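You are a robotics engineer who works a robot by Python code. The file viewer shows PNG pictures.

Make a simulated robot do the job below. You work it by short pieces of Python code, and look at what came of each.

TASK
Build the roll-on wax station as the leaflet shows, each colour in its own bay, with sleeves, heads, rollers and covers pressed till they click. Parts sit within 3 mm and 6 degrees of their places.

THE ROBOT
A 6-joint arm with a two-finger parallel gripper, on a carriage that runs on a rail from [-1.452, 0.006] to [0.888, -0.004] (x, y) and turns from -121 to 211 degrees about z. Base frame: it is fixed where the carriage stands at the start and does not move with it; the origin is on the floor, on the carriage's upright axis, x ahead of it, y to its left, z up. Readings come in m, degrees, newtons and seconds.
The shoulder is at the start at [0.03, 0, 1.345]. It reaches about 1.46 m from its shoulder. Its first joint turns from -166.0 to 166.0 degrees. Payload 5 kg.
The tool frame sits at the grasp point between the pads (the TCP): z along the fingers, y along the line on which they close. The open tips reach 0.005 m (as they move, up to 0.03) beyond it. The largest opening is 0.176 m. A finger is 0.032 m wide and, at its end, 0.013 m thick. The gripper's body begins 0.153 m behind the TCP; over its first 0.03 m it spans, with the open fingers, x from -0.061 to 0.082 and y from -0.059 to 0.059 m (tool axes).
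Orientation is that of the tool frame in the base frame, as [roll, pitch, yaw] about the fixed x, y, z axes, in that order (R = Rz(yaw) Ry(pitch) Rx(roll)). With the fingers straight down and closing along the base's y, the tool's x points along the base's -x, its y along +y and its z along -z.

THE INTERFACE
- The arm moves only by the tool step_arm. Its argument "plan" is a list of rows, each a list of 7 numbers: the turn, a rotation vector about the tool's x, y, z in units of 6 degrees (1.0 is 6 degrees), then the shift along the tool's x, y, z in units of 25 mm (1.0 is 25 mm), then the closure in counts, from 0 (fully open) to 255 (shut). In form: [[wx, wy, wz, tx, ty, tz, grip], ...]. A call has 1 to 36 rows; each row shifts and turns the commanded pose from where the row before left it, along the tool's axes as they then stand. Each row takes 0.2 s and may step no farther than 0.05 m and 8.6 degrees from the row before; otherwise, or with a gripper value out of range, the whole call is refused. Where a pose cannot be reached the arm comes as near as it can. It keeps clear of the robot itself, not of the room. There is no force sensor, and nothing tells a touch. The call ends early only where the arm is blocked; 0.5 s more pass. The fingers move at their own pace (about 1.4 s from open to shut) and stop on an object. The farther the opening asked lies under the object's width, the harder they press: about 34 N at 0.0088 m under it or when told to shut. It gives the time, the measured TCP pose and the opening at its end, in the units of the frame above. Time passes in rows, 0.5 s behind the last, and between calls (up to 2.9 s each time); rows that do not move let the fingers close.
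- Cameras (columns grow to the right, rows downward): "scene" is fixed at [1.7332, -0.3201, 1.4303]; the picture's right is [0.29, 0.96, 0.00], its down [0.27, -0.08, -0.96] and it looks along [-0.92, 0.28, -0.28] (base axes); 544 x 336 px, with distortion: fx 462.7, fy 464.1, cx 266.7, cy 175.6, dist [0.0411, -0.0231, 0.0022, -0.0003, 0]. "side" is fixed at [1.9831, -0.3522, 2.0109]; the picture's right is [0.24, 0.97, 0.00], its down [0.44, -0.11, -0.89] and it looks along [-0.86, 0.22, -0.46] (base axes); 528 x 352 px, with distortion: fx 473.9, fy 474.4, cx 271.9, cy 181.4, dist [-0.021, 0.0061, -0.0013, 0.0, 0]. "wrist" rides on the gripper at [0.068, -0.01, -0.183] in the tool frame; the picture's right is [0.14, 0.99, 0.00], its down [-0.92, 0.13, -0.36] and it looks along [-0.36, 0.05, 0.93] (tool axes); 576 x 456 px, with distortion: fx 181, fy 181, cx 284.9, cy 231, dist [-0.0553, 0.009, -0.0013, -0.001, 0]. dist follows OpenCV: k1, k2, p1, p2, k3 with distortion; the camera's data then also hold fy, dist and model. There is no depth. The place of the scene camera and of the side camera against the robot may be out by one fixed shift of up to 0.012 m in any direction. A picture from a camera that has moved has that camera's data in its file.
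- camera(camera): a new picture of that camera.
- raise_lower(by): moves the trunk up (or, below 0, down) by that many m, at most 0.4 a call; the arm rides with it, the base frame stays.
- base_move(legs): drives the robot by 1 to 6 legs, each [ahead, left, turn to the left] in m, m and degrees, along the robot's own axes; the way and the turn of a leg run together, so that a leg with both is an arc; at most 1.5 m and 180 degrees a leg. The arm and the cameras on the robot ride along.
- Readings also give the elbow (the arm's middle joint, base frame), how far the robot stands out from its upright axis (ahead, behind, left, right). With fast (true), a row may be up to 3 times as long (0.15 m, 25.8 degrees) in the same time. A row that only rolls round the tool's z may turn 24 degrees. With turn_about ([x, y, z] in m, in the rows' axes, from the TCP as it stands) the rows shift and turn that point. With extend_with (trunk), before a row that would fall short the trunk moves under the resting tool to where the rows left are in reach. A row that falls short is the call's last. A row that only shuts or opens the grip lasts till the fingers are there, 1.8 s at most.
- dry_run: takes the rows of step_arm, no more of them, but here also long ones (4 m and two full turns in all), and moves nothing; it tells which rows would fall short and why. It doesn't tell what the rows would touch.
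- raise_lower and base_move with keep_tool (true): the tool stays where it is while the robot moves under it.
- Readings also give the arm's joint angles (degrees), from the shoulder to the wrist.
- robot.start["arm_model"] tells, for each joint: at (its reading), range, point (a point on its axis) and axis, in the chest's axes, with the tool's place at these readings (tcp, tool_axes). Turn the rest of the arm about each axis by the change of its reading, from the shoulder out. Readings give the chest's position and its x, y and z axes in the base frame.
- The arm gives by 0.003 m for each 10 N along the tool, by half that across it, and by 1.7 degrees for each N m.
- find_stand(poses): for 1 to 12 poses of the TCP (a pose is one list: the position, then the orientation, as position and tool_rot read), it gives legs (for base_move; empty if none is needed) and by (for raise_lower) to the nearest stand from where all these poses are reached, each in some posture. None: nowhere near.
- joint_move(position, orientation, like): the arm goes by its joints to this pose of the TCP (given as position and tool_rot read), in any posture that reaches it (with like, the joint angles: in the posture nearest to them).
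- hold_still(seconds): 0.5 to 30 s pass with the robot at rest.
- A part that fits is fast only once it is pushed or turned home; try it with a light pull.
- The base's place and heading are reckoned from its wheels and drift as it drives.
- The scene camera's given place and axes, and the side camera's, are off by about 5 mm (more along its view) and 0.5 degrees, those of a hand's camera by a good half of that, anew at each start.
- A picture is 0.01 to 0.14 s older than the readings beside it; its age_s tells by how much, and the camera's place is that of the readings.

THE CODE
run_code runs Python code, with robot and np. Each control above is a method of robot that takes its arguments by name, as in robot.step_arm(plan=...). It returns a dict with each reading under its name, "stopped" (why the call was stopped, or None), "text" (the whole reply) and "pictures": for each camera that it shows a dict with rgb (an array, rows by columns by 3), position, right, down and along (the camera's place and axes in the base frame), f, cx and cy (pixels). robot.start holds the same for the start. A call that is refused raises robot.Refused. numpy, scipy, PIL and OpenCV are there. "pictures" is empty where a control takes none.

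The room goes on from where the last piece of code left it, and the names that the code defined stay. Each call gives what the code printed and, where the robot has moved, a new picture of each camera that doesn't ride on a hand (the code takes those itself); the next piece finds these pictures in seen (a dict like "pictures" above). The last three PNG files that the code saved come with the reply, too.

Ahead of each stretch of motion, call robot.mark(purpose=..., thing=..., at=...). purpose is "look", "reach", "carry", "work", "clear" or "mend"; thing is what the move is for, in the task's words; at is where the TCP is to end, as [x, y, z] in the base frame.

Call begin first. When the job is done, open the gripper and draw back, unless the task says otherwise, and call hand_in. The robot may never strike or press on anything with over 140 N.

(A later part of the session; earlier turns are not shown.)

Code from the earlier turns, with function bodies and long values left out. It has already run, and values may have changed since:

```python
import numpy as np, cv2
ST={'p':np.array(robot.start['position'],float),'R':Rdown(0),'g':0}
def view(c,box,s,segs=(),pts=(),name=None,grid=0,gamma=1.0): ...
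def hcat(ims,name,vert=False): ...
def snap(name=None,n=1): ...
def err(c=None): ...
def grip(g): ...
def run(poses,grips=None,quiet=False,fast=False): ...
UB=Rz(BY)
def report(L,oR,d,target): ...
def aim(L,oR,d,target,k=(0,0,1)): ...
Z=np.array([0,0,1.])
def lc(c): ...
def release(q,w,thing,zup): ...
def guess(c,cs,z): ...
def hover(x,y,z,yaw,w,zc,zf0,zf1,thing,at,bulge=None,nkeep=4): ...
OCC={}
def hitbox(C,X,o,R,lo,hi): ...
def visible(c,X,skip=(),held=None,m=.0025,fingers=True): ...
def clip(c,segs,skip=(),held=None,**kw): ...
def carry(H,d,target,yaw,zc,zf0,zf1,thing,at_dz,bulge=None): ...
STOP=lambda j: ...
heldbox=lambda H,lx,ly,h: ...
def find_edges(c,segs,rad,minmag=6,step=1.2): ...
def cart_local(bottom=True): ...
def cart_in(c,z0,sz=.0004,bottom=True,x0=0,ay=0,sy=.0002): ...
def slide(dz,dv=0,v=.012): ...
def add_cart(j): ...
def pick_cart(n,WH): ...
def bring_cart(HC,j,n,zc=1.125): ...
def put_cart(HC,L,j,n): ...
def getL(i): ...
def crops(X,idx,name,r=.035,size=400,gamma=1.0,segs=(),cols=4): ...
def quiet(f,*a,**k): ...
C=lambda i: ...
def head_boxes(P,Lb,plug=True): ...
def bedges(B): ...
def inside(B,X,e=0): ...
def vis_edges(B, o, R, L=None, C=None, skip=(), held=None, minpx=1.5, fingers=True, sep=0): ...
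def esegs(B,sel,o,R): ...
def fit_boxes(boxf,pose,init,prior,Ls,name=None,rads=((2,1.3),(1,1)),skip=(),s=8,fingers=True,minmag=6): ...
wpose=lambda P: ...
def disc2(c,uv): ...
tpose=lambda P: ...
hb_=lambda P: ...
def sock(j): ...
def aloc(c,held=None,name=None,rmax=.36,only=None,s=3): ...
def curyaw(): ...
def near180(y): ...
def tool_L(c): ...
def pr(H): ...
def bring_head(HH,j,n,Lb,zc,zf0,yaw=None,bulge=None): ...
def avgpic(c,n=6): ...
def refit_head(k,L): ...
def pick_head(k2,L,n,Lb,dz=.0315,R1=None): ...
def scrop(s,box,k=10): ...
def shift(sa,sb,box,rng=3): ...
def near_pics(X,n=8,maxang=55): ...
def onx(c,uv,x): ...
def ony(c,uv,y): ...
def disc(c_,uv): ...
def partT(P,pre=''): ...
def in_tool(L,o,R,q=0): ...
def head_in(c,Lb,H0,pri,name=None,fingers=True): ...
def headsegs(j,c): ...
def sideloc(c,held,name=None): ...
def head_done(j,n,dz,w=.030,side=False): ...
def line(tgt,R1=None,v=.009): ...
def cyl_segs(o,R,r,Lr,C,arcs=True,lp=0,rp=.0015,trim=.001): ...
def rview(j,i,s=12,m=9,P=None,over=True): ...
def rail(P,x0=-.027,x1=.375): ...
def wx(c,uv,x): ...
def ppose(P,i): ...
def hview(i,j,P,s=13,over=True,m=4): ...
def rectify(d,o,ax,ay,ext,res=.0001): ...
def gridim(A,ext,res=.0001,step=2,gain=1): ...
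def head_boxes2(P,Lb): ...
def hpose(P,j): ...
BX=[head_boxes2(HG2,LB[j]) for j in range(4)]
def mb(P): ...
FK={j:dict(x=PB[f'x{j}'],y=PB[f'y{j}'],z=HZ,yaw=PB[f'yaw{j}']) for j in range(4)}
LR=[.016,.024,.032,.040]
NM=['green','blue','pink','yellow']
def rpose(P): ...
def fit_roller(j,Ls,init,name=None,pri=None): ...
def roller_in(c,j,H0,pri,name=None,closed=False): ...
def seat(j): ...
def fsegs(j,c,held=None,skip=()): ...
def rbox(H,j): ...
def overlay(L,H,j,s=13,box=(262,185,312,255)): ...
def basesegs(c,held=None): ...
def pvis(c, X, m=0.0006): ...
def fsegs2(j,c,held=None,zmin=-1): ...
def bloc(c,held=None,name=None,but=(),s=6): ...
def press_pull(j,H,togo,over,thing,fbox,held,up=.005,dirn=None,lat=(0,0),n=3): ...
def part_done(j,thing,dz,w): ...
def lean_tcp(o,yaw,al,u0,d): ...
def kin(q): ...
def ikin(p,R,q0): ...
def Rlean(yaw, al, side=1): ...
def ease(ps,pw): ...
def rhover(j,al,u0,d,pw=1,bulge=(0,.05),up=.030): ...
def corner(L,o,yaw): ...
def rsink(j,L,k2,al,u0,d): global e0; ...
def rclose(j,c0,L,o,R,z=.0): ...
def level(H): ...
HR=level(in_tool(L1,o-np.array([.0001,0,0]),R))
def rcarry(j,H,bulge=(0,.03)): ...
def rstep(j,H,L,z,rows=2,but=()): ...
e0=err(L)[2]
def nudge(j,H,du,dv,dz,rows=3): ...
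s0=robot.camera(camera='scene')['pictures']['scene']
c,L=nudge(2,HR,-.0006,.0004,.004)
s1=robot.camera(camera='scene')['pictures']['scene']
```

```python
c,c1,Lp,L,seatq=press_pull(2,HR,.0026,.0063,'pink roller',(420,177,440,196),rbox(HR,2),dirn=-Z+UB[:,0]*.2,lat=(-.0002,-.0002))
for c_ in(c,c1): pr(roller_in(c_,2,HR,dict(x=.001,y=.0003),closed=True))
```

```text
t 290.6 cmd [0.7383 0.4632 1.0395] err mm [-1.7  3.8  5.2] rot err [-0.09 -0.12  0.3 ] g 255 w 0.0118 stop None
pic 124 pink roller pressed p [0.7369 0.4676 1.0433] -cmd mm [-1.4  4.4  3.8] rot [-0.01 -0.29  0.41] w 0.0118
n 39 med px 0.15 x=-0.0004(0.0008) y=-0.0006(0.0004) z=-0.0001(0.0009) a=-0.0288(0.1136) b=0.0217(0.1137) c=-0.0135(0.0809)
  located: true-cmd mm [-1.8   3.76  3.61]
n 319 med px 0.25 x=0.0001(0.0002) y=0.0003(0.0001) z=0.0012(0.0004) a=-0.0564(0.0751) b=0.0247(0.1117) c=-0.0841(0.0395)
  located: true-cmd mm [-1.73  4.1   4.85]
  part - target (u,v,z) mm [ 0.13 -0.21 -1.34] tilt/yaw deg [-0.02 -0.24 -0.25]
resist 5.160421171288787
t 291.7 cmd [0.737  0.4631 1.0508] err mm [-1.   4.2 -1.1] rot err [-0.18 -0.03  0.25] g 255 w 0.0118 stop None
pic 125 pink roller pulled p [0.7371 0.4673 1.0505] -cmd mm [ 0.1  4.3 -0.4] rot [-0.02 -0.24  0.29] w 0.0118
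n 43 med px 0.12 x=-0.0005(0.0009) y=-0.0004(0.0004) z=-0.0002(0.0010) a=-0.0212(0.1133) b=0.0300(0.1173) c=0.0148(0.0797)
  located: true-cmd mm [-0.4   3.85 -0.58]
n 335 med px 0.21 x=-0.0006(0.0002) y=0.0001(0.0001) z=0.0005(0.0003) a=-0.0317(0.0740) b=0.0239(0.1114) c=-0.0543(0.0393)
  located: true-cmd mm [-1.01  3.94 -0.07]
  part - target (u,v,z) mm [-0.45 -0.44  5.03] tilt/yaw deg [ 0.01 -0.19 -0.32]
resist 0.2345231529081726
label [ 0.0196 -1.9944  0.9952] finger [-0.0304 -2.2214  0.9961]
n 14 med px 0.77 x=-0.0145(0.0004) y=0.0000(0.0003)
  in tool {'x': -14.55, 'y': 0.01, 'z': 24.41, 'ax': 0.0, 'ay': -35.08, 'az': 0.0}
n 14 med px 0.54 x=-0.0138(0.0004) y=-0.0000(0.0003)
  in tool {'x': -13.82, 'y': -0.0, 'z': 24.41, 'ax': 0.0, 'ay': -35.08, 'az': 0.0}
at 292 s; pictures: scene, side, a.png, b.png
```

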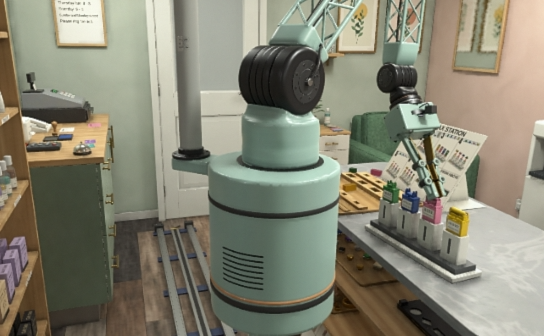

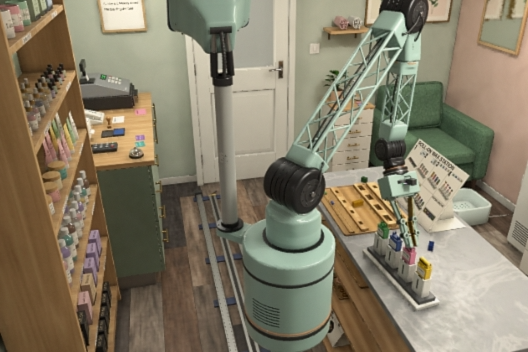

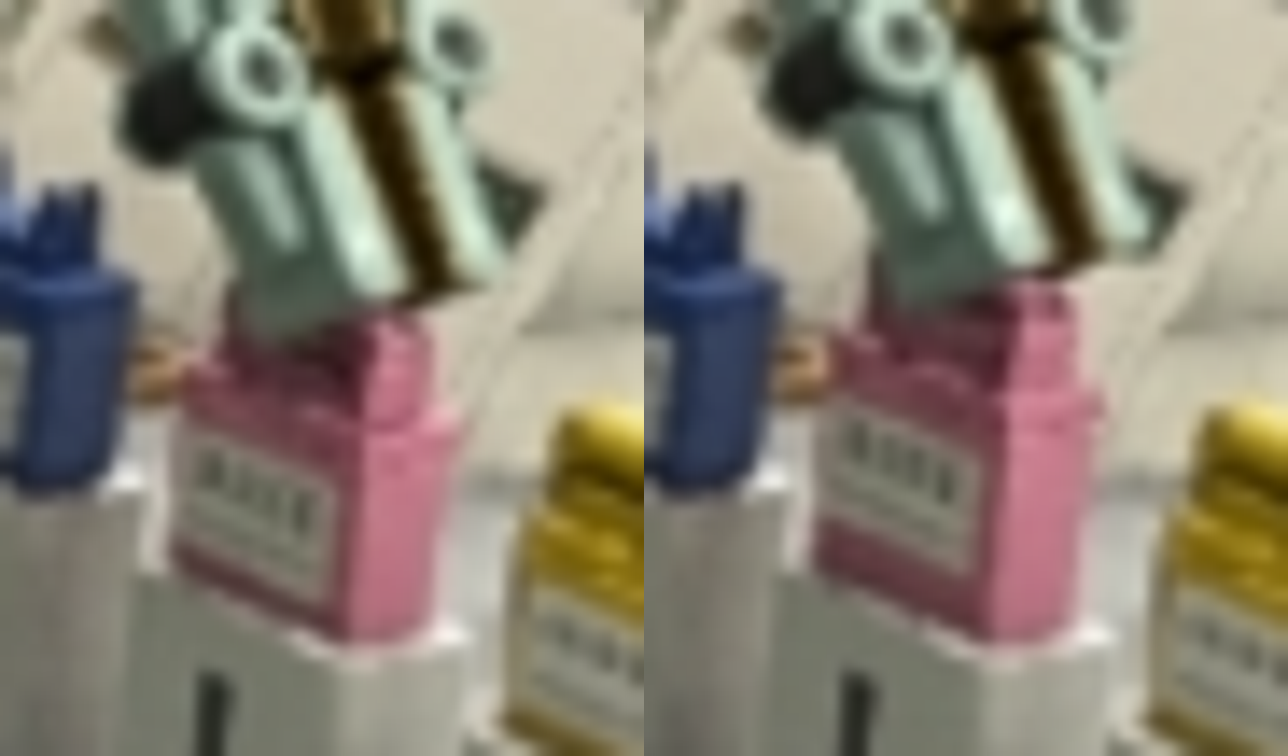

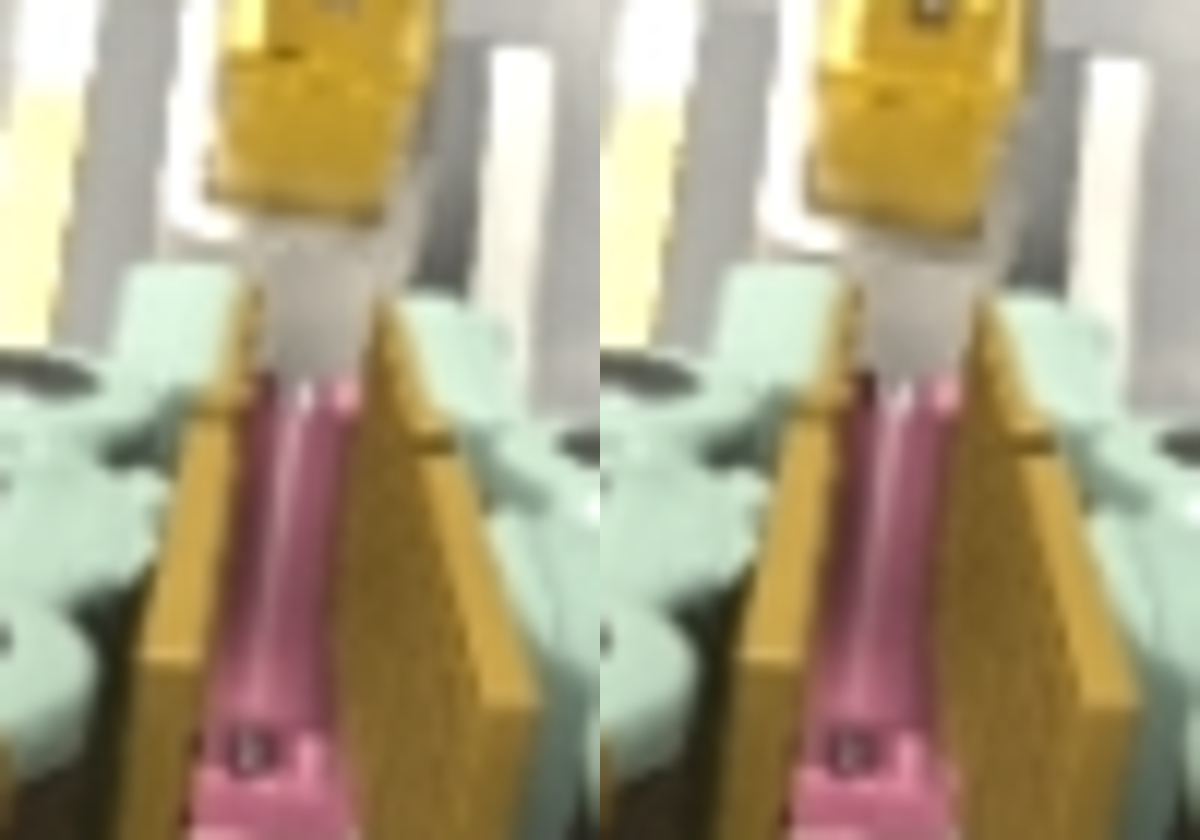

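```python
c=part_done(2,'pink roller',.0056,.024); view(c,(258,195,312,265),12,name='e.png')
OCC['rl2']=(seat(2)+Z*.004,UB,.030,.008,.008); AX=.0134
L,k2=rhover(1,43,-.0006,.002)
```

```text
t 292.6 cmd [0.737  0.4631 1.0452] err mm [-1.6  3.5  0.5] rot err [-0.18 -0.03  0.35] g 220.0 w 0.0248 stop None
pic 126 rel pink roller p [0.7368 0.4681 1.0458] -cmd mm [-0.2  5.1  0.5] rot [-0.1  -0.12  0.36] w 0.0248
t 298.6 cmd [0.1184 0.4099 0.9264] err mm [-0.5 -2.4 -1. ] rot err [-0.1  -0.1   0.45] g 220.0 w 0.0248 stop None
28 [-21.4, 71.9, 0.0, 68.7, -16.4, 80.3, -15.2]
pic 127 hover blue roller p [0.1169 0.4098 0.9267] -cmd mm [-1.5 -0.1  0.2] rot [ 0.04 -0.13  0.61] w 0.0248
n 514 med px 0.12 x=-0.0001(0.0002) y=-0.0009(0.0002) z=-0.0012(0.0003) a=-0.0535(0.0516) b=-0.0148(0.0432) c=-0.0617(0.0414)
  located: true-cmd mm [-1.61 -0.96 -0.98]
rot err [ 0.086  -0.1437  0.4474]
n 37 med px 0.08 x=0.1243(0.0003) y=0.4090(0.0002) yaw=-0.1935(0.2937) r=0.0059(0.0002) Lr=0.0239(0.0004)
at 299 s; pictures: scene, side, e.png, a.png, d.png
```

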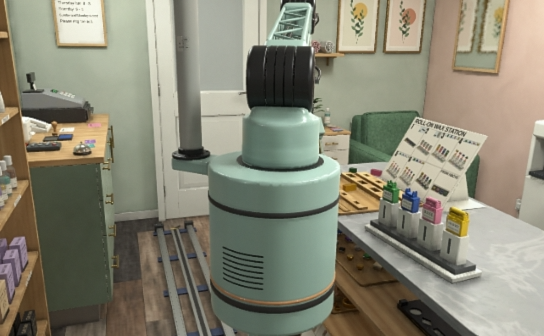

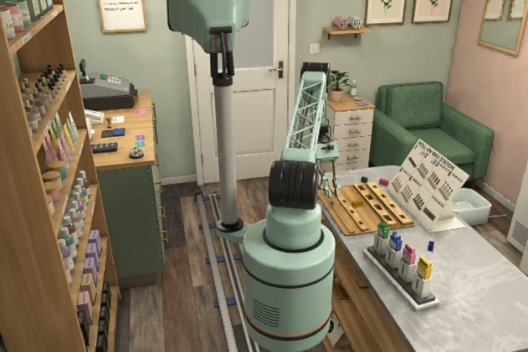

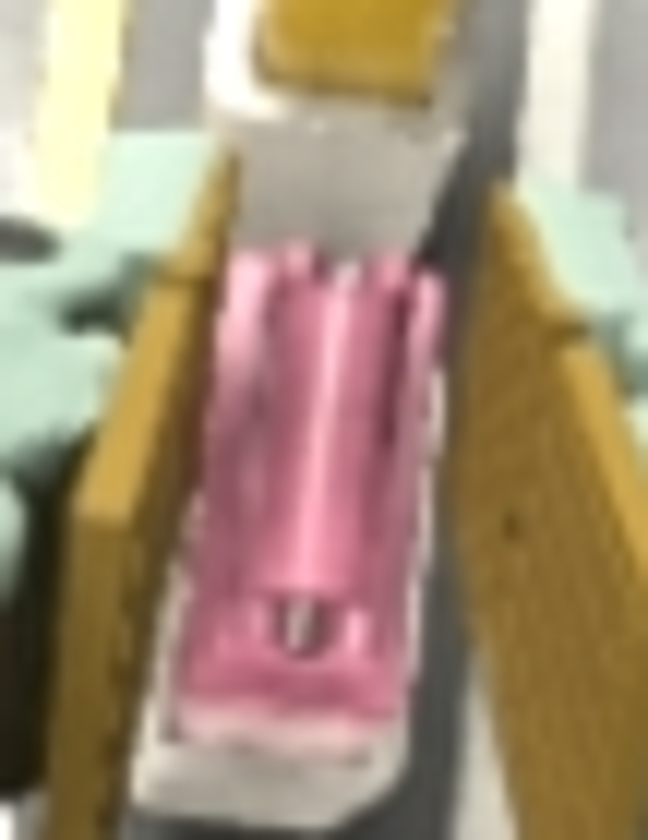

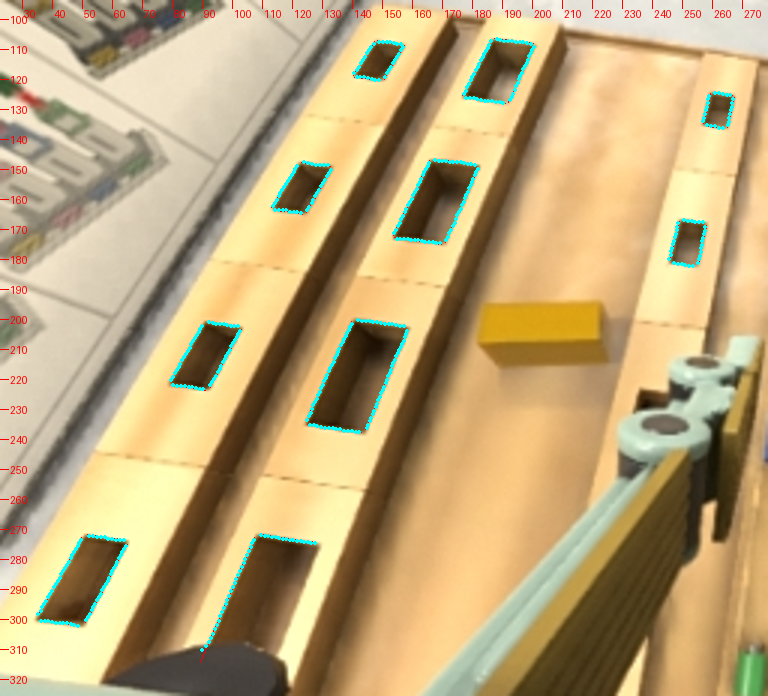

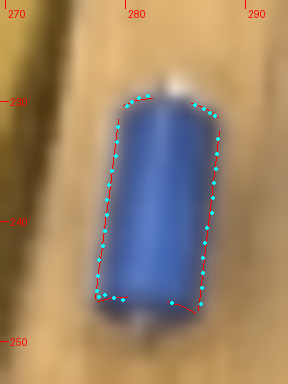

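```python
c0,L,o,R=rsink(1,L,k2,43,-.0006,.002)
view(c0,(255,195,315,265),12,name='b.png');
```

```text
t 300.1 cmd [0.1194 0.4095 0.896 ] err mm [-0.6 -0.5 -0.7] rot err [-0.09 -0.24  0.43] g 220.0 w 0.0248 stop None
pic 128 around blue roller p [0.1185 0.4075 0.8953] -cmd mm [-0.9 -2.  -0.7] rot [ 0.1  -0.3   0.38] w 0.0248
n 575 med px 0.11 x=-0.0012(0.0002) y=0.0018(0.0001) z=0.0000(0.0002) a=-0.0342(0.0434) b=0.0117(0.0367) c=0.0447(0.0368)
  located: true-cmd mm [-2.06 -0.17 -0.64]
  in tool {'x': -14.16, 'y': 0.81, 'z': 25.28, 'ax': -0.03, 'ay': -43.14, 'az': -0.14}
resist 0.343235417261778 corner [-0.9845  0.8143 -1.6422]
n 38 med px 0.17 x=0.1244(0.0003) y=0.4092(0.0002) yaw=-0.1581(0.2940) r=0.0057(0.0002) Lr=0.0238(0.0003)
seen - known mm [0.0861 0.7167 0.    ]
at 300 s; pictures: scene, side, a.png, b.png
```

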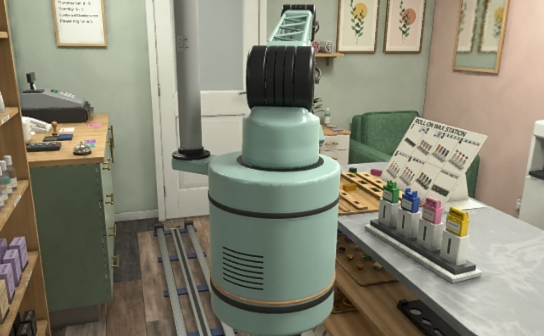

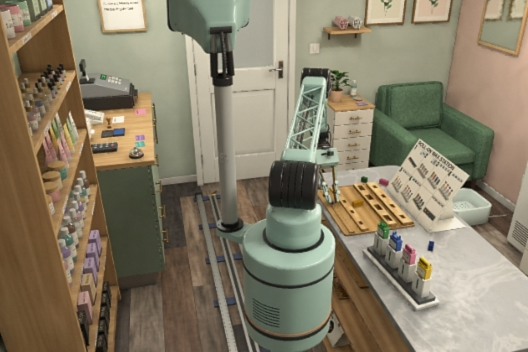

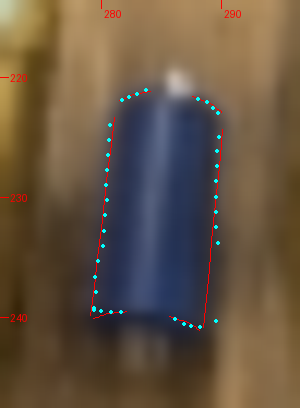

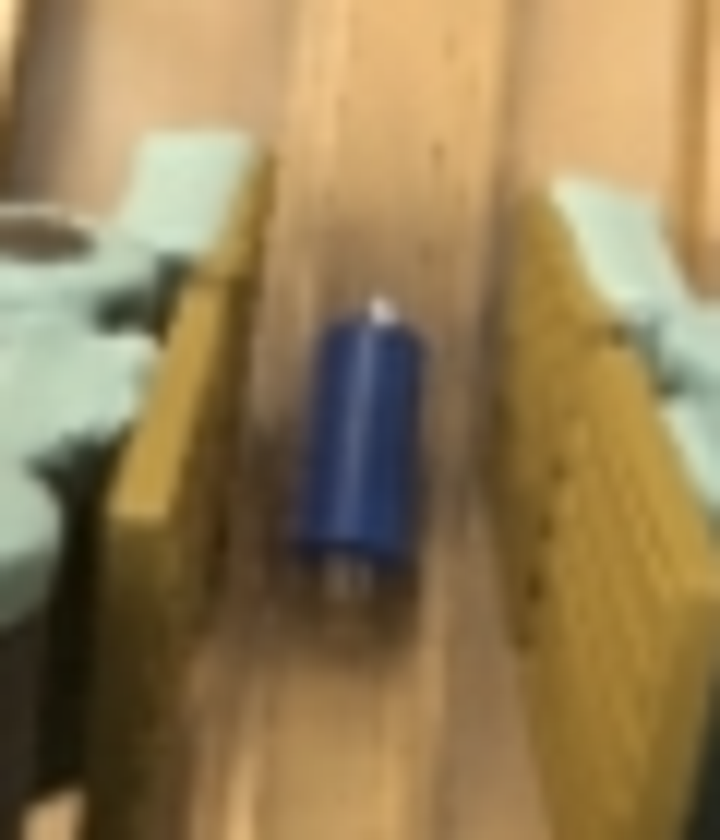

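```python
def rclose(j,c0,L,o,R,dz=0.,du=0.):
    H0=in_tool(L,o,R); Ha=roller_in(c0,j,H0,dict(x=.001,y=.001),closed=True)
    if dz or du: q=ST['p']-Z*dz+np.array([du,0,0]); run([(q,ST['R'].copy()),(q,ST['R'].copy())],[ST['g'],255])
    else: grip(255)
    c=snap('held '+NM[j]+' roller'); L1=aloc(c,rmax=.42); print('w',c['w'],'corner',corner(L1,o,-.15))
    H=level(in_tool(L1,o,R)); Hb=roller_in(c,j,H,dict(x=.001,y=.0005),'a.png',closed=True); pr(H0); pr(Ha); pr(H); pr(Hb)
    hcat([view(c0,(262,200,308,260),13),view(c,(262,200,308,260),13)],'b.png'); return c,H
c,HR=rclose(1,c0,L,o,R,dz=.0005,du=.0002)
```

```text
n 16 med px 0.13 x=-0.0143(0.0002) y=0.0001(0.0005)
t 300.9 cmd [0.1196 0.4095 0.8955] err mm [-1.  -2.2  0.4] rot err [-0.01 -0.14  0.5 ] g 255 w 0.0117 stop None
pic 129 held blue roller p [0.1185 0.4084 0.8951] -cmd mm [-1.  -1.1 -0.4] rot [ 0.1 -0.2  0.6] w 0.0117
n 588 med px 0.11 x=-0.0003(0.0002) y=0.0006(0.0001) z=0.0003(0.0002) a=-0.0253(0.0434) b=0.0266(0.0351) c=-0.0895(0.0357)
  located: true-cmd mm [-1.34 -0.5  -0.09]
w 0.0117 corner [-0.1211  0.5018 -1.608 ]
n 12 med px 0.3 x=-0.0153(0.0003) y=0.0001(0.0004)
  in tool {'x': -14.16, 'y': 0.81, 'z': 25.28, 'ax': -0.03, 'ay': -43.14, 'az': -0.14}
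  in tool {'x': -14.28, 'y': 0.11, 'z': 25.28, 'ax': -0.03, 'ay': -43.14, 'az': -0.14}
  in tool {'x': -14.81, 'y': 0.0, 'z': 24.71, 'ax': 0.0, 'ay': -43.03, 'az': 0.0}
  in tool {'x': -15.29, 'y': 0.13, 'z': 24.71, 'ax': 0.0, 'ay': -43.03, 'az': 0.0}
at 301 s; pictures: scene, side, a.png, b.png
```

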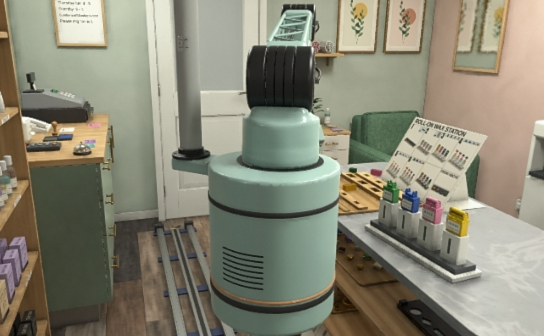

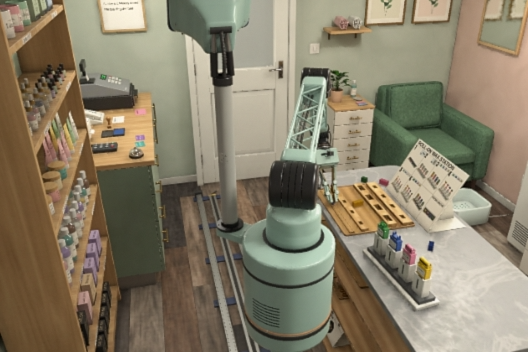

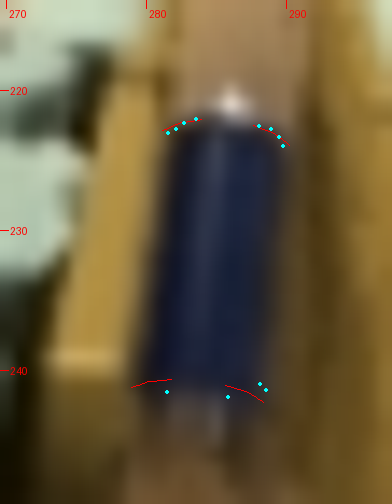

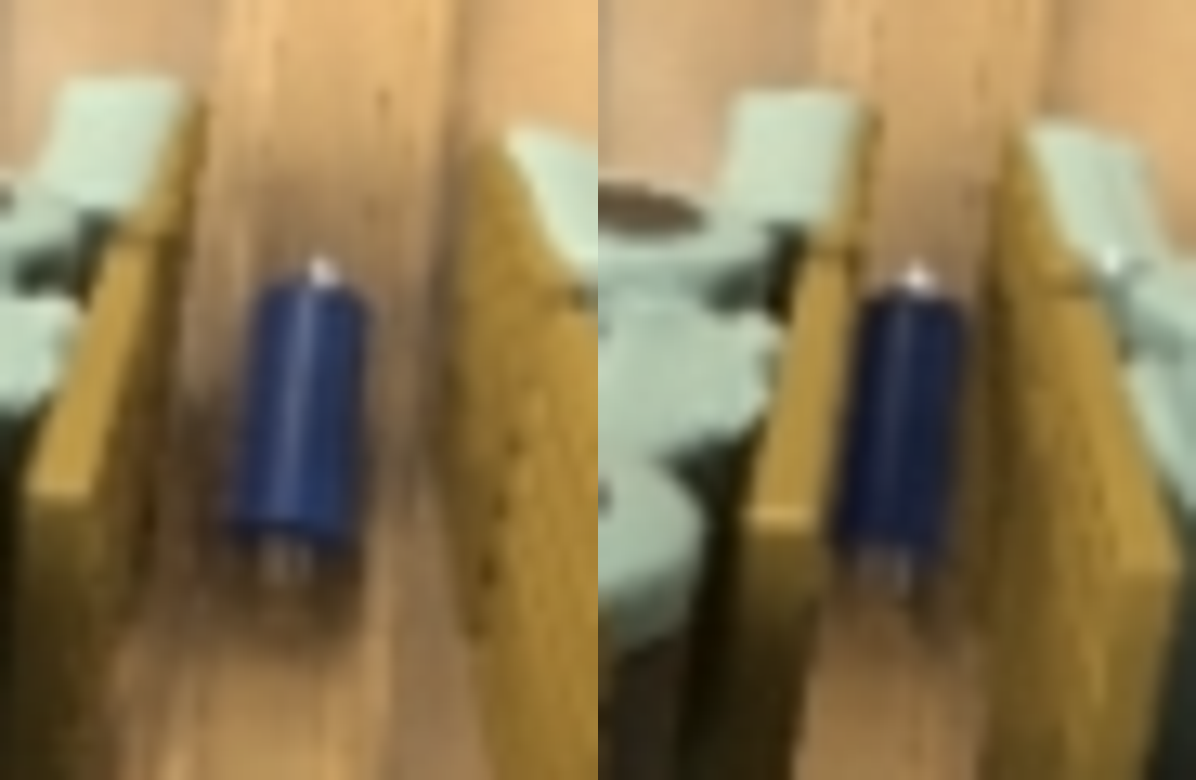

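```python
HR['x']=-.015
WP,L=rcarry(1,HR,bulge=(0,.02))
```

```text
t 306.0 cmd [0.6471 0.4567 1.0601] err mm [-1.8  4.2 -1.6] rot err [-0.02 -0.06  0.35] g 255 w 0.0117 stop None
23 [4.6, 45.0, 0.0, 133.9, -55.4, 43.7, -1.1]
pic 130 pre blue roller p [0.6467 0.4614 1.0592] -cmd mm [-0.3  4.8 -0.9] rot [ 0.16 -0.06  0.48] w 0.0117
n 43 med px 0.11 x=0.0001(0.0008) y=-0.0010(0.0004) z=0.0001(0.0009) a=-0.0448(0.1124) b=-0.0125(0.1102) c=-0.1003(0.0762)
  located: true-cmd mm [-0.28  3.78 -0.8 ]
n 441 med px 0.31 x=0.0005(0.0002) y=0.0002(0.0001) z=0.0008(0.0004) a=-0.0147(0.0783) b=-0.0845(0.1053) c=0.0729(0.0334)
  located: true-cmd mm [ 0.24  4.01 -0.05]
  part - target (u,v,z) mm [ 1.54  2.38 14.68] tilt/yaw deg [ 0.18 -0.17  0.31]
n 14 med px 0.16 x=-0.0154(0.0002) y=-0.0000(0.0003)
  in tool {'x': -15.39, 'y': -0.0, 'z': 24.71, 'ax': 0.0, 'ay': -43.03, 'az': 0.0}
at 306 s; pictures: scene, side, a.png, c.png, b.png
```

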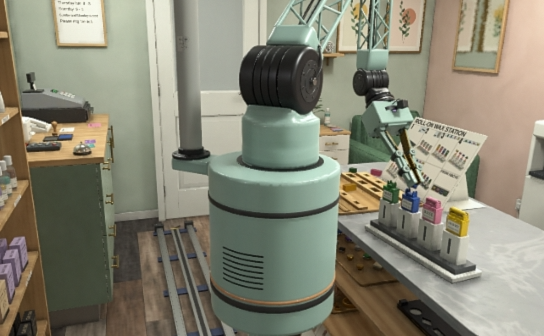

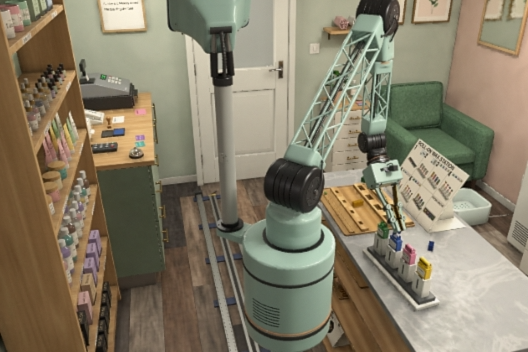

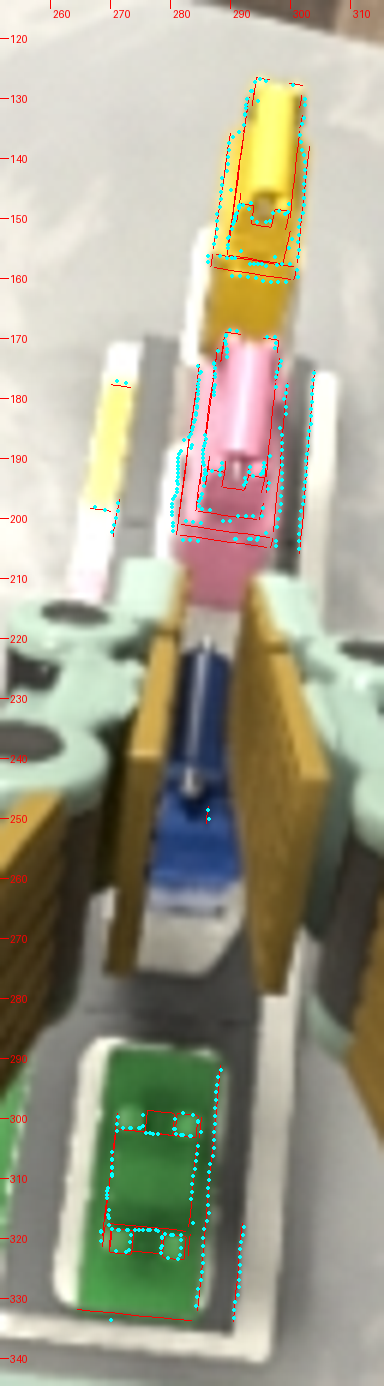

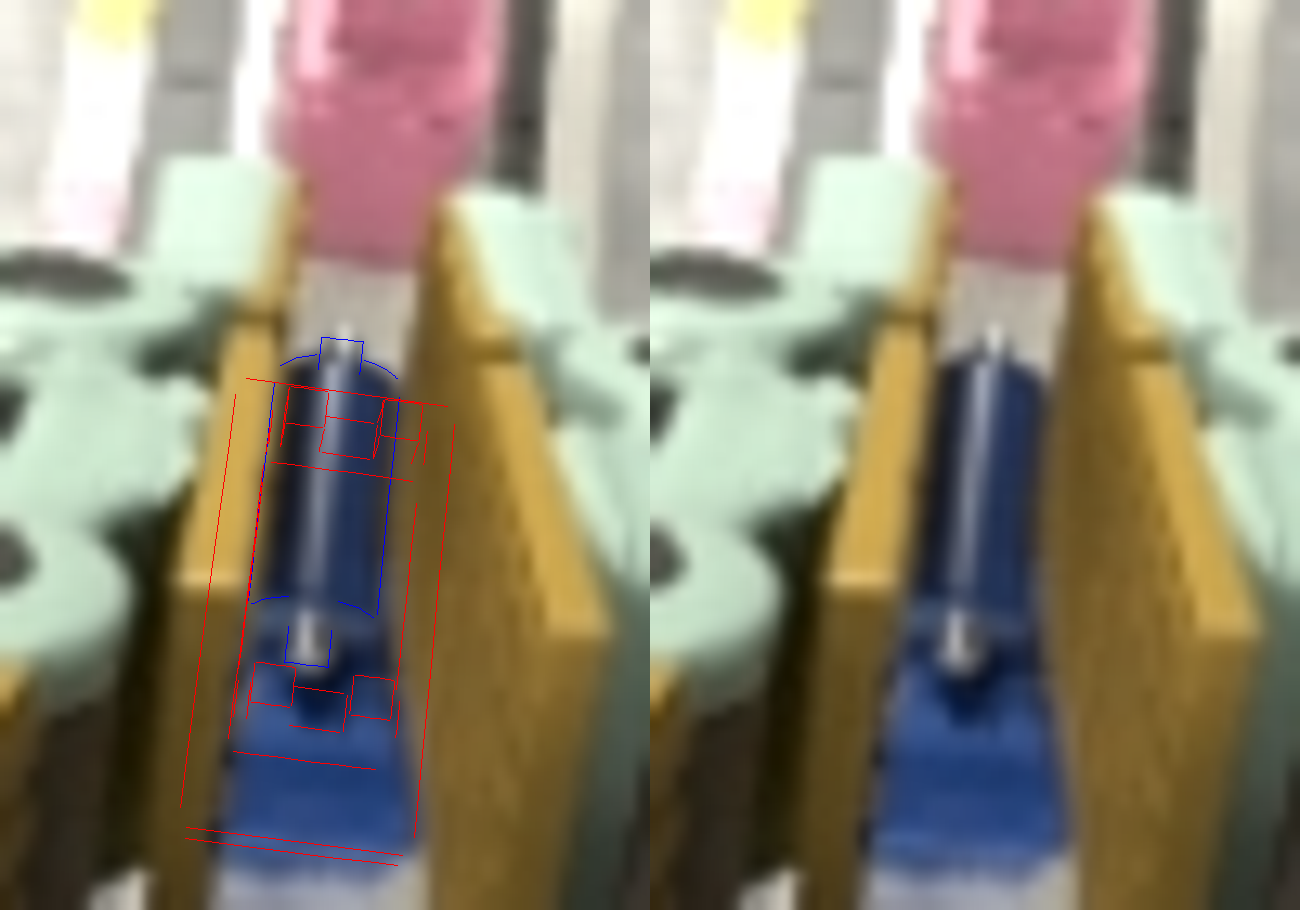

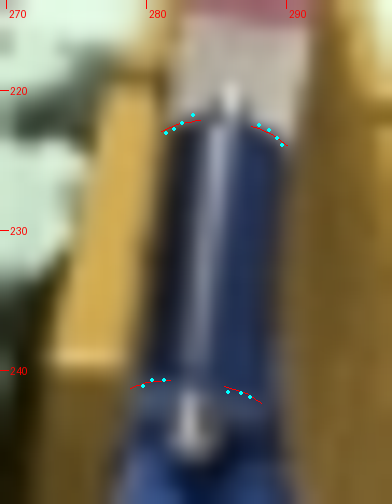

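```python
def pclip(c,sg):
    out=[]; t=np.linspace(0,1,13)
    for s_ in sg:
        A,B=np.array(s_[0]),np.array(s_[1]); ok=pvis(c,A+t[:,None]*(B-A),m=.001); i=0
        while i<13:
            if ok[i]:
                k_=i
                while k_<12 and ok[k_+1]: k_+=1
                if np.linalg.norm(B-A)*(t[k_]-t[i])>.0025: out.append((A+t[i]*(B-A),A+t[k_]*(B-A)))
                i=k_
            i+=1
    return out
def fsegs2(j,c,held=None):
    o_,R_=wpose(FK[j]); return pclip(c,esegs(BX[j],vis_edges(BX[j],o_,R_,c,skip=(f'hd{j}',f'ct{j}'),held=held,fingers=False),o_,R_))
def rbox(H,j):
    o_,R_=partT(H); return (o_+R_[:,2]*.003,R_,LR[j]+.002,.008,.008)
HR['x']=-.0153
for but in((),(2,3),(0,2,3),(1,)):
    L=bloc(WP,rbox(HR,1),'a.png' if but==(2,3) else None,but=but); print(but); report(L,partT(HR),0,seat(1))
```

```text
n 43 med px 0.11 x=0.0001(0.0008) y=-0.0010(0.0004) z=0.0001(0.0009) a=-0.0448(0.1124) b=-0.0125(0.1102) c=-0.1003(0.0762)
  located: true-cmd mm [-0.28  3.78 -0.8 ]
n 479 med px 0.31 x=0.0004(0.0002) y=0.0002(0.0001) z=0.0004(0.0004) a=-0.0213(0.0781) b=-0.0722(0.1036) c=0.0634(0.0314)
  located: true-cmd mm [ 0.13  4.02 -0.39]
()
  part - target (u,v,z) mm [ 1.2   2.4  14.13] tilt/yaw deg [ 0.18 -0.16  0.3 ]
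n 43 med px 0.11 x=0.0001(0.0008) y=-0.0010(0.0004) z=0.0001(0.0009) a=-0.0448(0.1124) b=-0.0125(0.1102) c=-0.1003(0.0762)
  located: true-cmd mm [-0.28  3.78 -0.8 ]
n 204 med px 0.2 x=0.0005(0.0002) y=-0.0000(0.0002) z=-0.0003(0.0006) a=0.0207(0.0865) b=0.0164(0.1064) c=-0.0410(0.0624)
  located: true-cmd mm [ 0.2   3.74 -1.13]
(2, 3)
  part - target (u,v,z) mm [ 1.21  2.13 13.38] tilt/yaw deg [ 0.23 -0.08  0.19]
n 43 med px 0.11 x=0.0001(0.0008) y=-0.0010(0.0004) z=0.0001(0.0009) a=-0.0448(0.1124) b=-0.0125(0.1102) c=-0.1003(0.0762)
  located: true-cmd mm [-0.28  3.78 -0.8 ]
n 61 med px 0.15 x=-0.0000(0.0004) y=0.0000(0.0004) z=-0.0000(0.0009) a=-0.0008(0.1081) b=0.0062(0.1074) c=-0.0411(0.0713)
  located: true-cmd mm [-0.31  3.79 -0.82]
(0, 2, 3)
  part - target (u,v,z) mm [ 0.71  2.23 13.69] tilt/yaw deg [ 0.21 -0.08  0.19]
n 43 med px 0.11 x=0.0001(0.0008) y=-0.0010(0.0004) z=0.0001(0.0009) a=-0.0448(0.1124) b=-0.0125(0.1102) c=-0.1003(0.0762)
  located: true-cmd mm [-0.28  3.78 -0.8 ]
n 460 med px 0.31 x=0.0005(0.0002) y=0.0003(0.0001) z=0.0009(0.0004) a=-0.0117(0.0782) b=-0.0734(0.1044) c=0.0609(0.0316)
  located: true-cmd mm [0.22 4.04 0.08]
(1,)
  part - target (u,v,z) mm [ 1.3   2.41 14.61] tilt/yaw deg [ 0.19 -0.16  0.3 ]
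at 306 s; pictures: a.png
```

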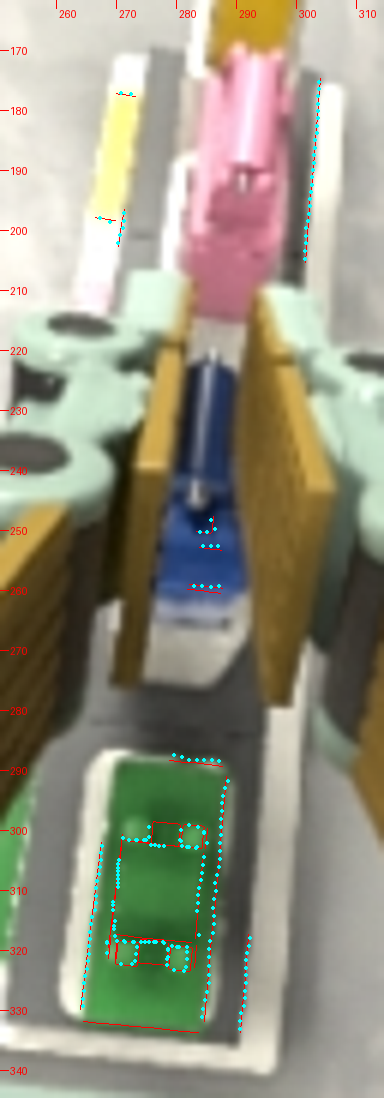

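```python
L=bloc(WP,rbox(HR,1)); e0=err(L)[2]
c,L=rstep(1,HR,L,.0112)
```

```text
n 43 med px 0.11 x=0.0001(0.0008) y=-0.0010(0.0004) z=0.0001(0.0009) a=-0.0448(0.1124) b=-0.0125(0.1102) c=-0.1003(0.0762)
  located: true-cmd mm [-0.28  3.78 -0.8 ]
n 479 med px 0.31 x=0.0004(0.0002) y=0.0002(0.0001) z=0.0004(0.0004) a=-0.0213(0.0781) b=-0.0722(0.1036) c=0.0634(0.0314)
  located: true-cmd mm [ 0.13  4.02 -0.39]
  part - target (u,v,z) mm [1.2  2.4  2.93] tilt/yaw deg [ 0.18 -0.16  0.3 ]
t 306.9 cmd [0.6461 0.4542 1.0572] err mm [ 1.4  4.6 -1.3] rot err [-0.03  0.03  0.74] g 255 w 0.0117 stop None
pic 131 blue roller step p [0.6469 0.4585 1.0563] -cmd mm [ 0.8  4.3 -0.9] rot [0.2  0.01 0.67] w 0.0117
n 53 med px 0.09 x=-0.0005(0.0007) y=-0.0001(0.0004) z=-0.0003(0.0009) a=-0.0061(0.1124) b=0.0273(0.1099) c=-0.0464(0.0668)
  located: true-cmd mm [ 0.3   4.29 -1.16]
n 475 med px 0.25 x=0.0004(0.0001) y=0.0006(0.0001) z=0.0009(0.0004) a=-0.1047(0.0745) b=-0.0484(0.1026) c=0.0768(0.0302)
  located: true-cmd mm [ 0.7   4.92 -0.31]
  part - target (u,v,z) mm [ 0.6   0.86 11.26] tilt/yaw deg [ 0.19 -0.03  0.26]
resist 0.07614717286652528
n 14 med px 0.13 x=-0.0153(0.0002) y=0.0000(0.0003)
  in tool {'x': -15.35, 'y': 0.0, 'z': 24.71, 'ax': 0.0, 'ay': -43.03, 'az': 0.0}
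at 307 s; pictures: scene, side, c.png
```

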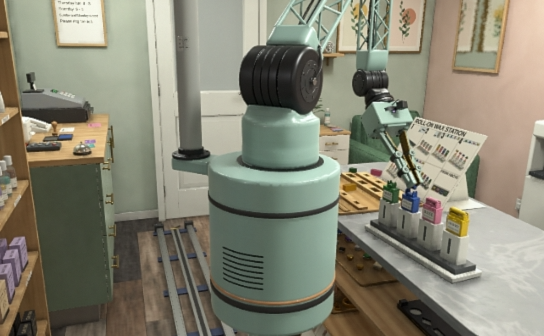

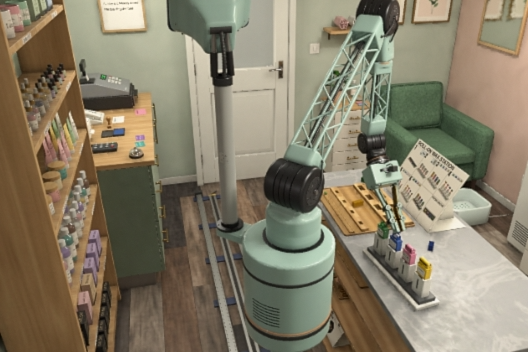

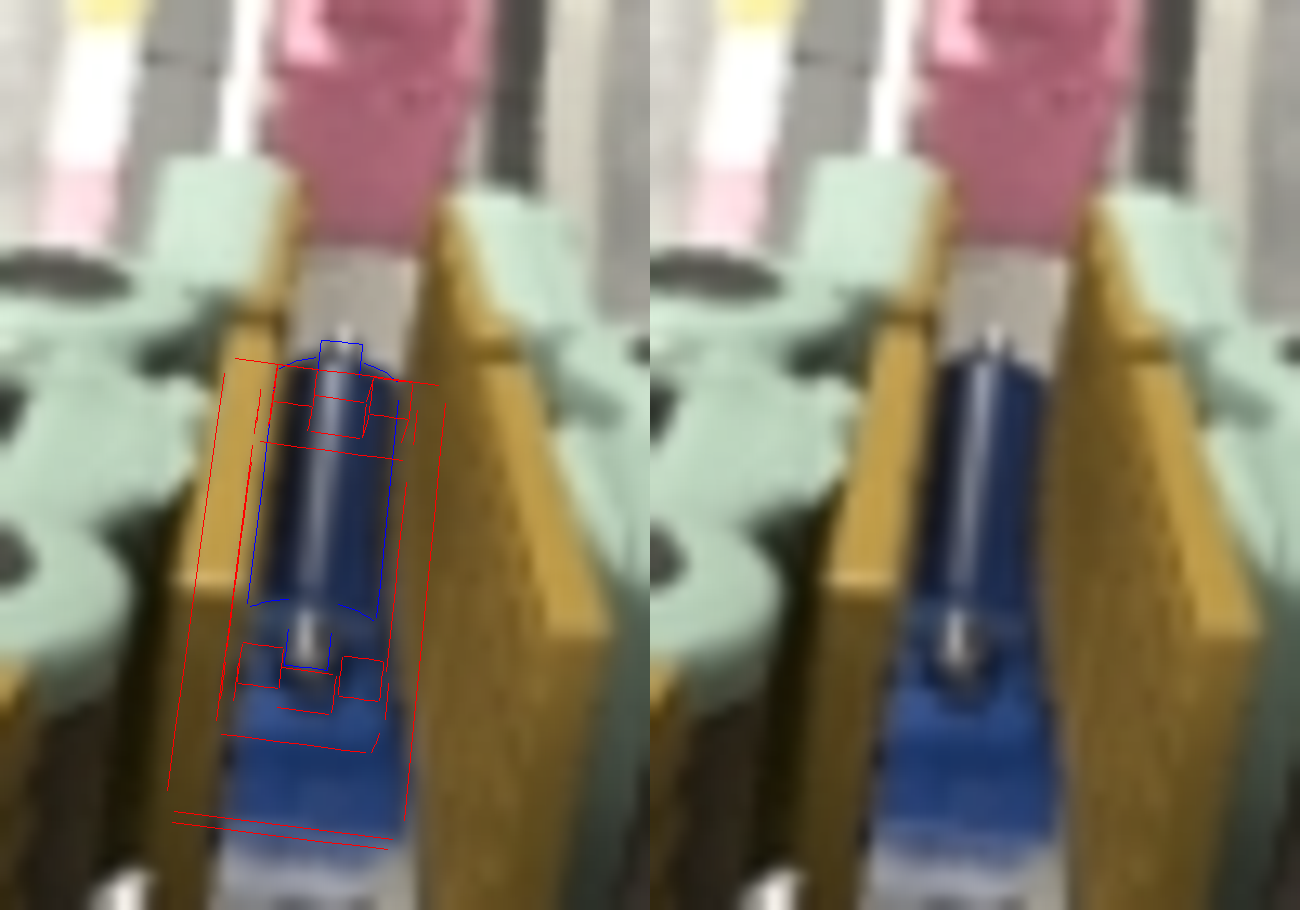

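```python
c,L=nudge(1,HR,-.00045,-.0005,.0052)
```

```text
t 307.8 cmd [0.6457 0.4536 1.052 ] err mm [-0.1  3.4  0.1] rot err [0.04 0.04 0.61] g 255 w 0.0117 stop None
pic 132 blue roller step p [0.6455 0.4581 1.0515] -cmd mm [-0.2  4.5 -0.5] rot [ 0.12 -0.02  0.85] w 0.0117
n 55 med px 0.14 x=-0.0002(0.0008) y=-0.0008(0.0004) z=-0.0000(0.0009) a=-0.0353(0.1128) b=-0.0084(0.1111) c=-0.1578(0.0677)
  located: true-cmd mm [-0.38  3.67 -0.51]
n 467 med px 0.24 x=0.0009(0.0001) y=0.0005(0.0001) z=0.0007(0.0003) a=-0.0963(0.0706) b=-0.0572(0.1006) c=0.0067(0.0304)
  located: true-cmd mm [0.52 4.2  0.19]
  part - target (u,v,z) mm [-0.08 -0.38  6.57] tilt/yaw deg [ 0.08 -0.09  0.26]
resist 0.5740233643918291
n 11 med px 0.28 x=-0.0151(0.0003) y=0.0001(0.0003)
  in tool {'x': -15.1, 'y': 0.07, 'z': 24.71, 'ax': 0.0, 'ay': -43.03, 'az': 0.0}
at 308 s; pictures: scene, side, c.png
```

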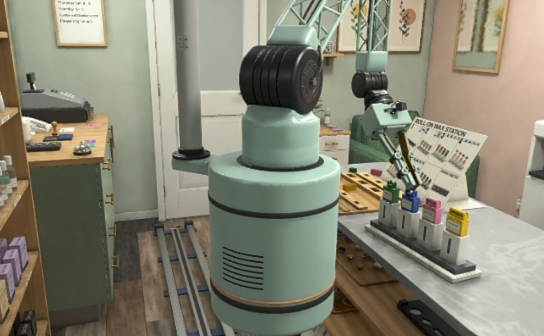

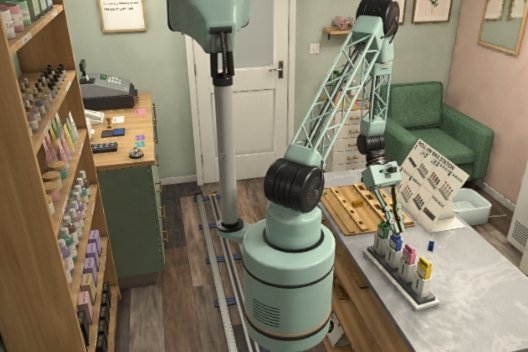

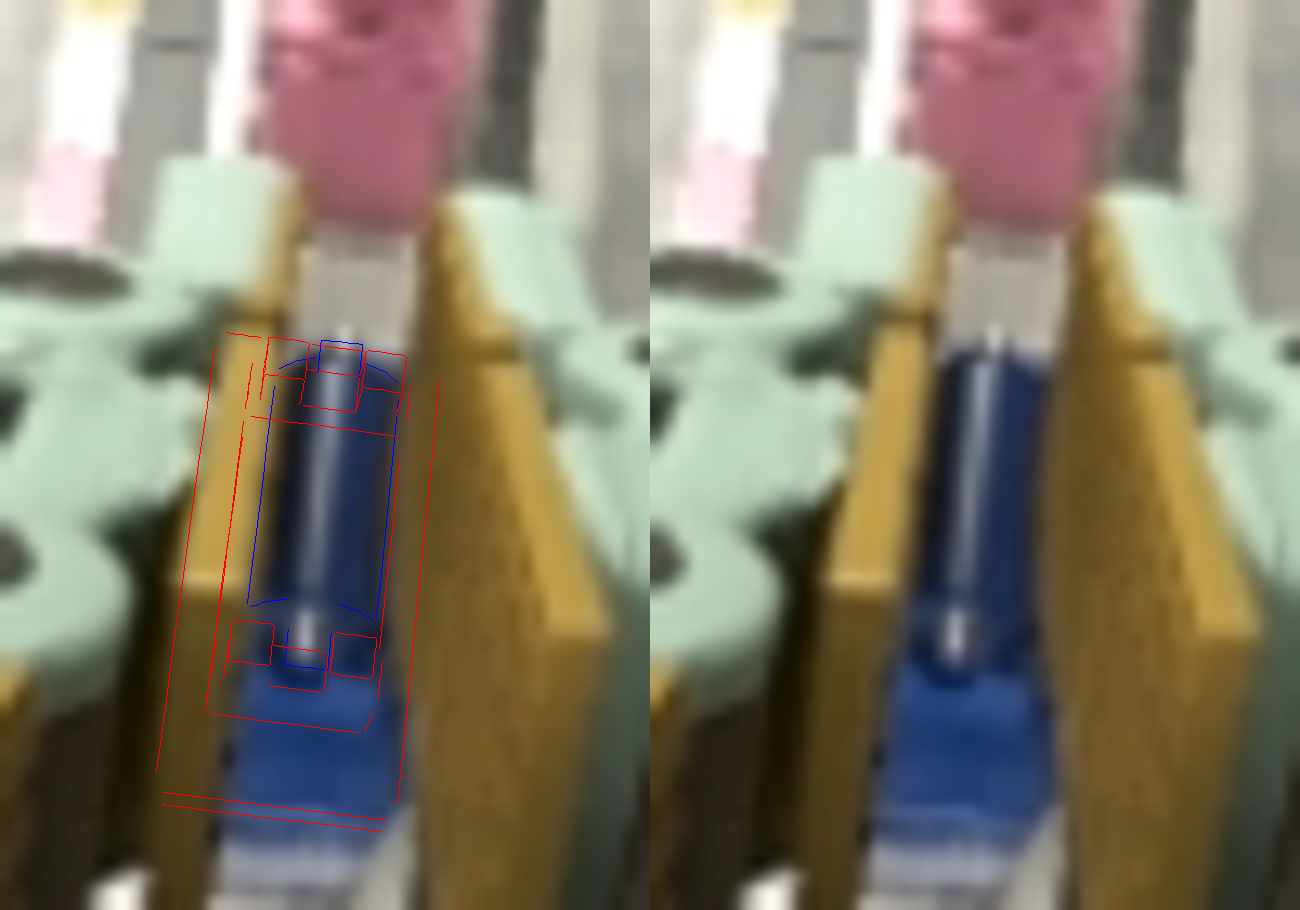

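```python
c,c1,Lp,L,seatq=press_pull(1,HR,.0062,.0058,'blue roller',(393,168,414,186),rbox(HR,1),dirn=-Z+UB[:,0]*.24,lat=(-.0003,.0003),n=4)
for c_ in(c,c1): pr(roller_in(c_,1,HR,dict(x=.001,y=.0003),closed=True))
```

```text
t 308.9 cmd [0.6468 0.454  1.04  ] err mm [-0.4  3.5  3.3] rot err [ 0.06 -0.16  0.61] g 255 w 0.0117 stop None
pic 133 blue roller pressed p [0.6461 0.4575 1.0427] -cmd mm [-0.7  3.4  2.7] rot [ 0.26 -0.2   0.73] w 0.0117
n 54 med px 0.1 x=-0.0002(0.0008) y=-0.0006(0.0004) z=-0.0000(0.0009) a=-0.0276(0.1134) b=0.0094(0.1110) c=-0.0480(0.0662)
  located: true-cmd mm [-0.89  2.84  2.71]
n 489 med px 0.28 x=0.0007(0.0001) y=0.0003(0.0001) z=0.0011(0.0003) a=-0.0145(0.0699) b=-0.0636(0.1025) c=0.0482(0.0295)
  located: true-cmd mm [-0.21  3.09  3.85]
  part - target (u,v,z) mm [ 0.27 -1.   -1.75] tilt/yaw deg [ 0.29 -0.29  0.29]
resist 4.234797242434585
t 310.2 cmd [0.6454 0.4539 1.0508] err mm [-2.   3.1 -1.4] rot err [-0.03  0.03  0.64] g 255 w 0.0117 stop None
pic 134 blue roller pulled p [0.6447 0.4568 1.0513] -cmd mm [-0.7  2.9  0.5] rot [ 0.12 -0.08  0.77] w 0.0117
n 60 med px 0.12 x=-0.0005(0.0008) y=0.0004(0.0004) z=-0.0003(0.0009) a=0.0115(0.1128) b=0.0272(0.1113) c=-0.0613(0.0665)
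  located: true-cmd mm [-1.19  3.28  0.12]
n 450 med px 0.27 x=0.0004(0.0002) y=0.0003(0.0001) z=0.0005(0.0003) a=-0.0401(0.0710) b=0.0054(0.1018) c=0.0357(0.0308)
  located: true-cmd mm [-0.75  3.56  0.62]
  part - target (u,v,z) mm [-1.72 -0.52  5.8 ] tilt/yaw deg [ 0.19 -0.06  0.3 ]
resist 1.0061448545231055
label [ 0.5265 -2.0446  0.9924] finger [ 0.0261 -2.4032  0.9653]
n 8 med px 0.27 x=-0.0159(0.0004) y=0.0001(0.0003)
  in tool {'x': -15.9, 'y': 0.06, 'z': 24.71, 'ax': 0.0, 'ay': -43.03, 'az': 0.0}
n 7 med px 0.26 x=-0.0142(0.0004) y=-0.0000(0.0003)
  in tool {'x': -14.2, 'y': -0.02, 'z': 24.71, 'ax': 0.0, 'ay': -43.03, 'az': 0.0}
at 310 s; pictures: scene, side, a.png, b.png
```

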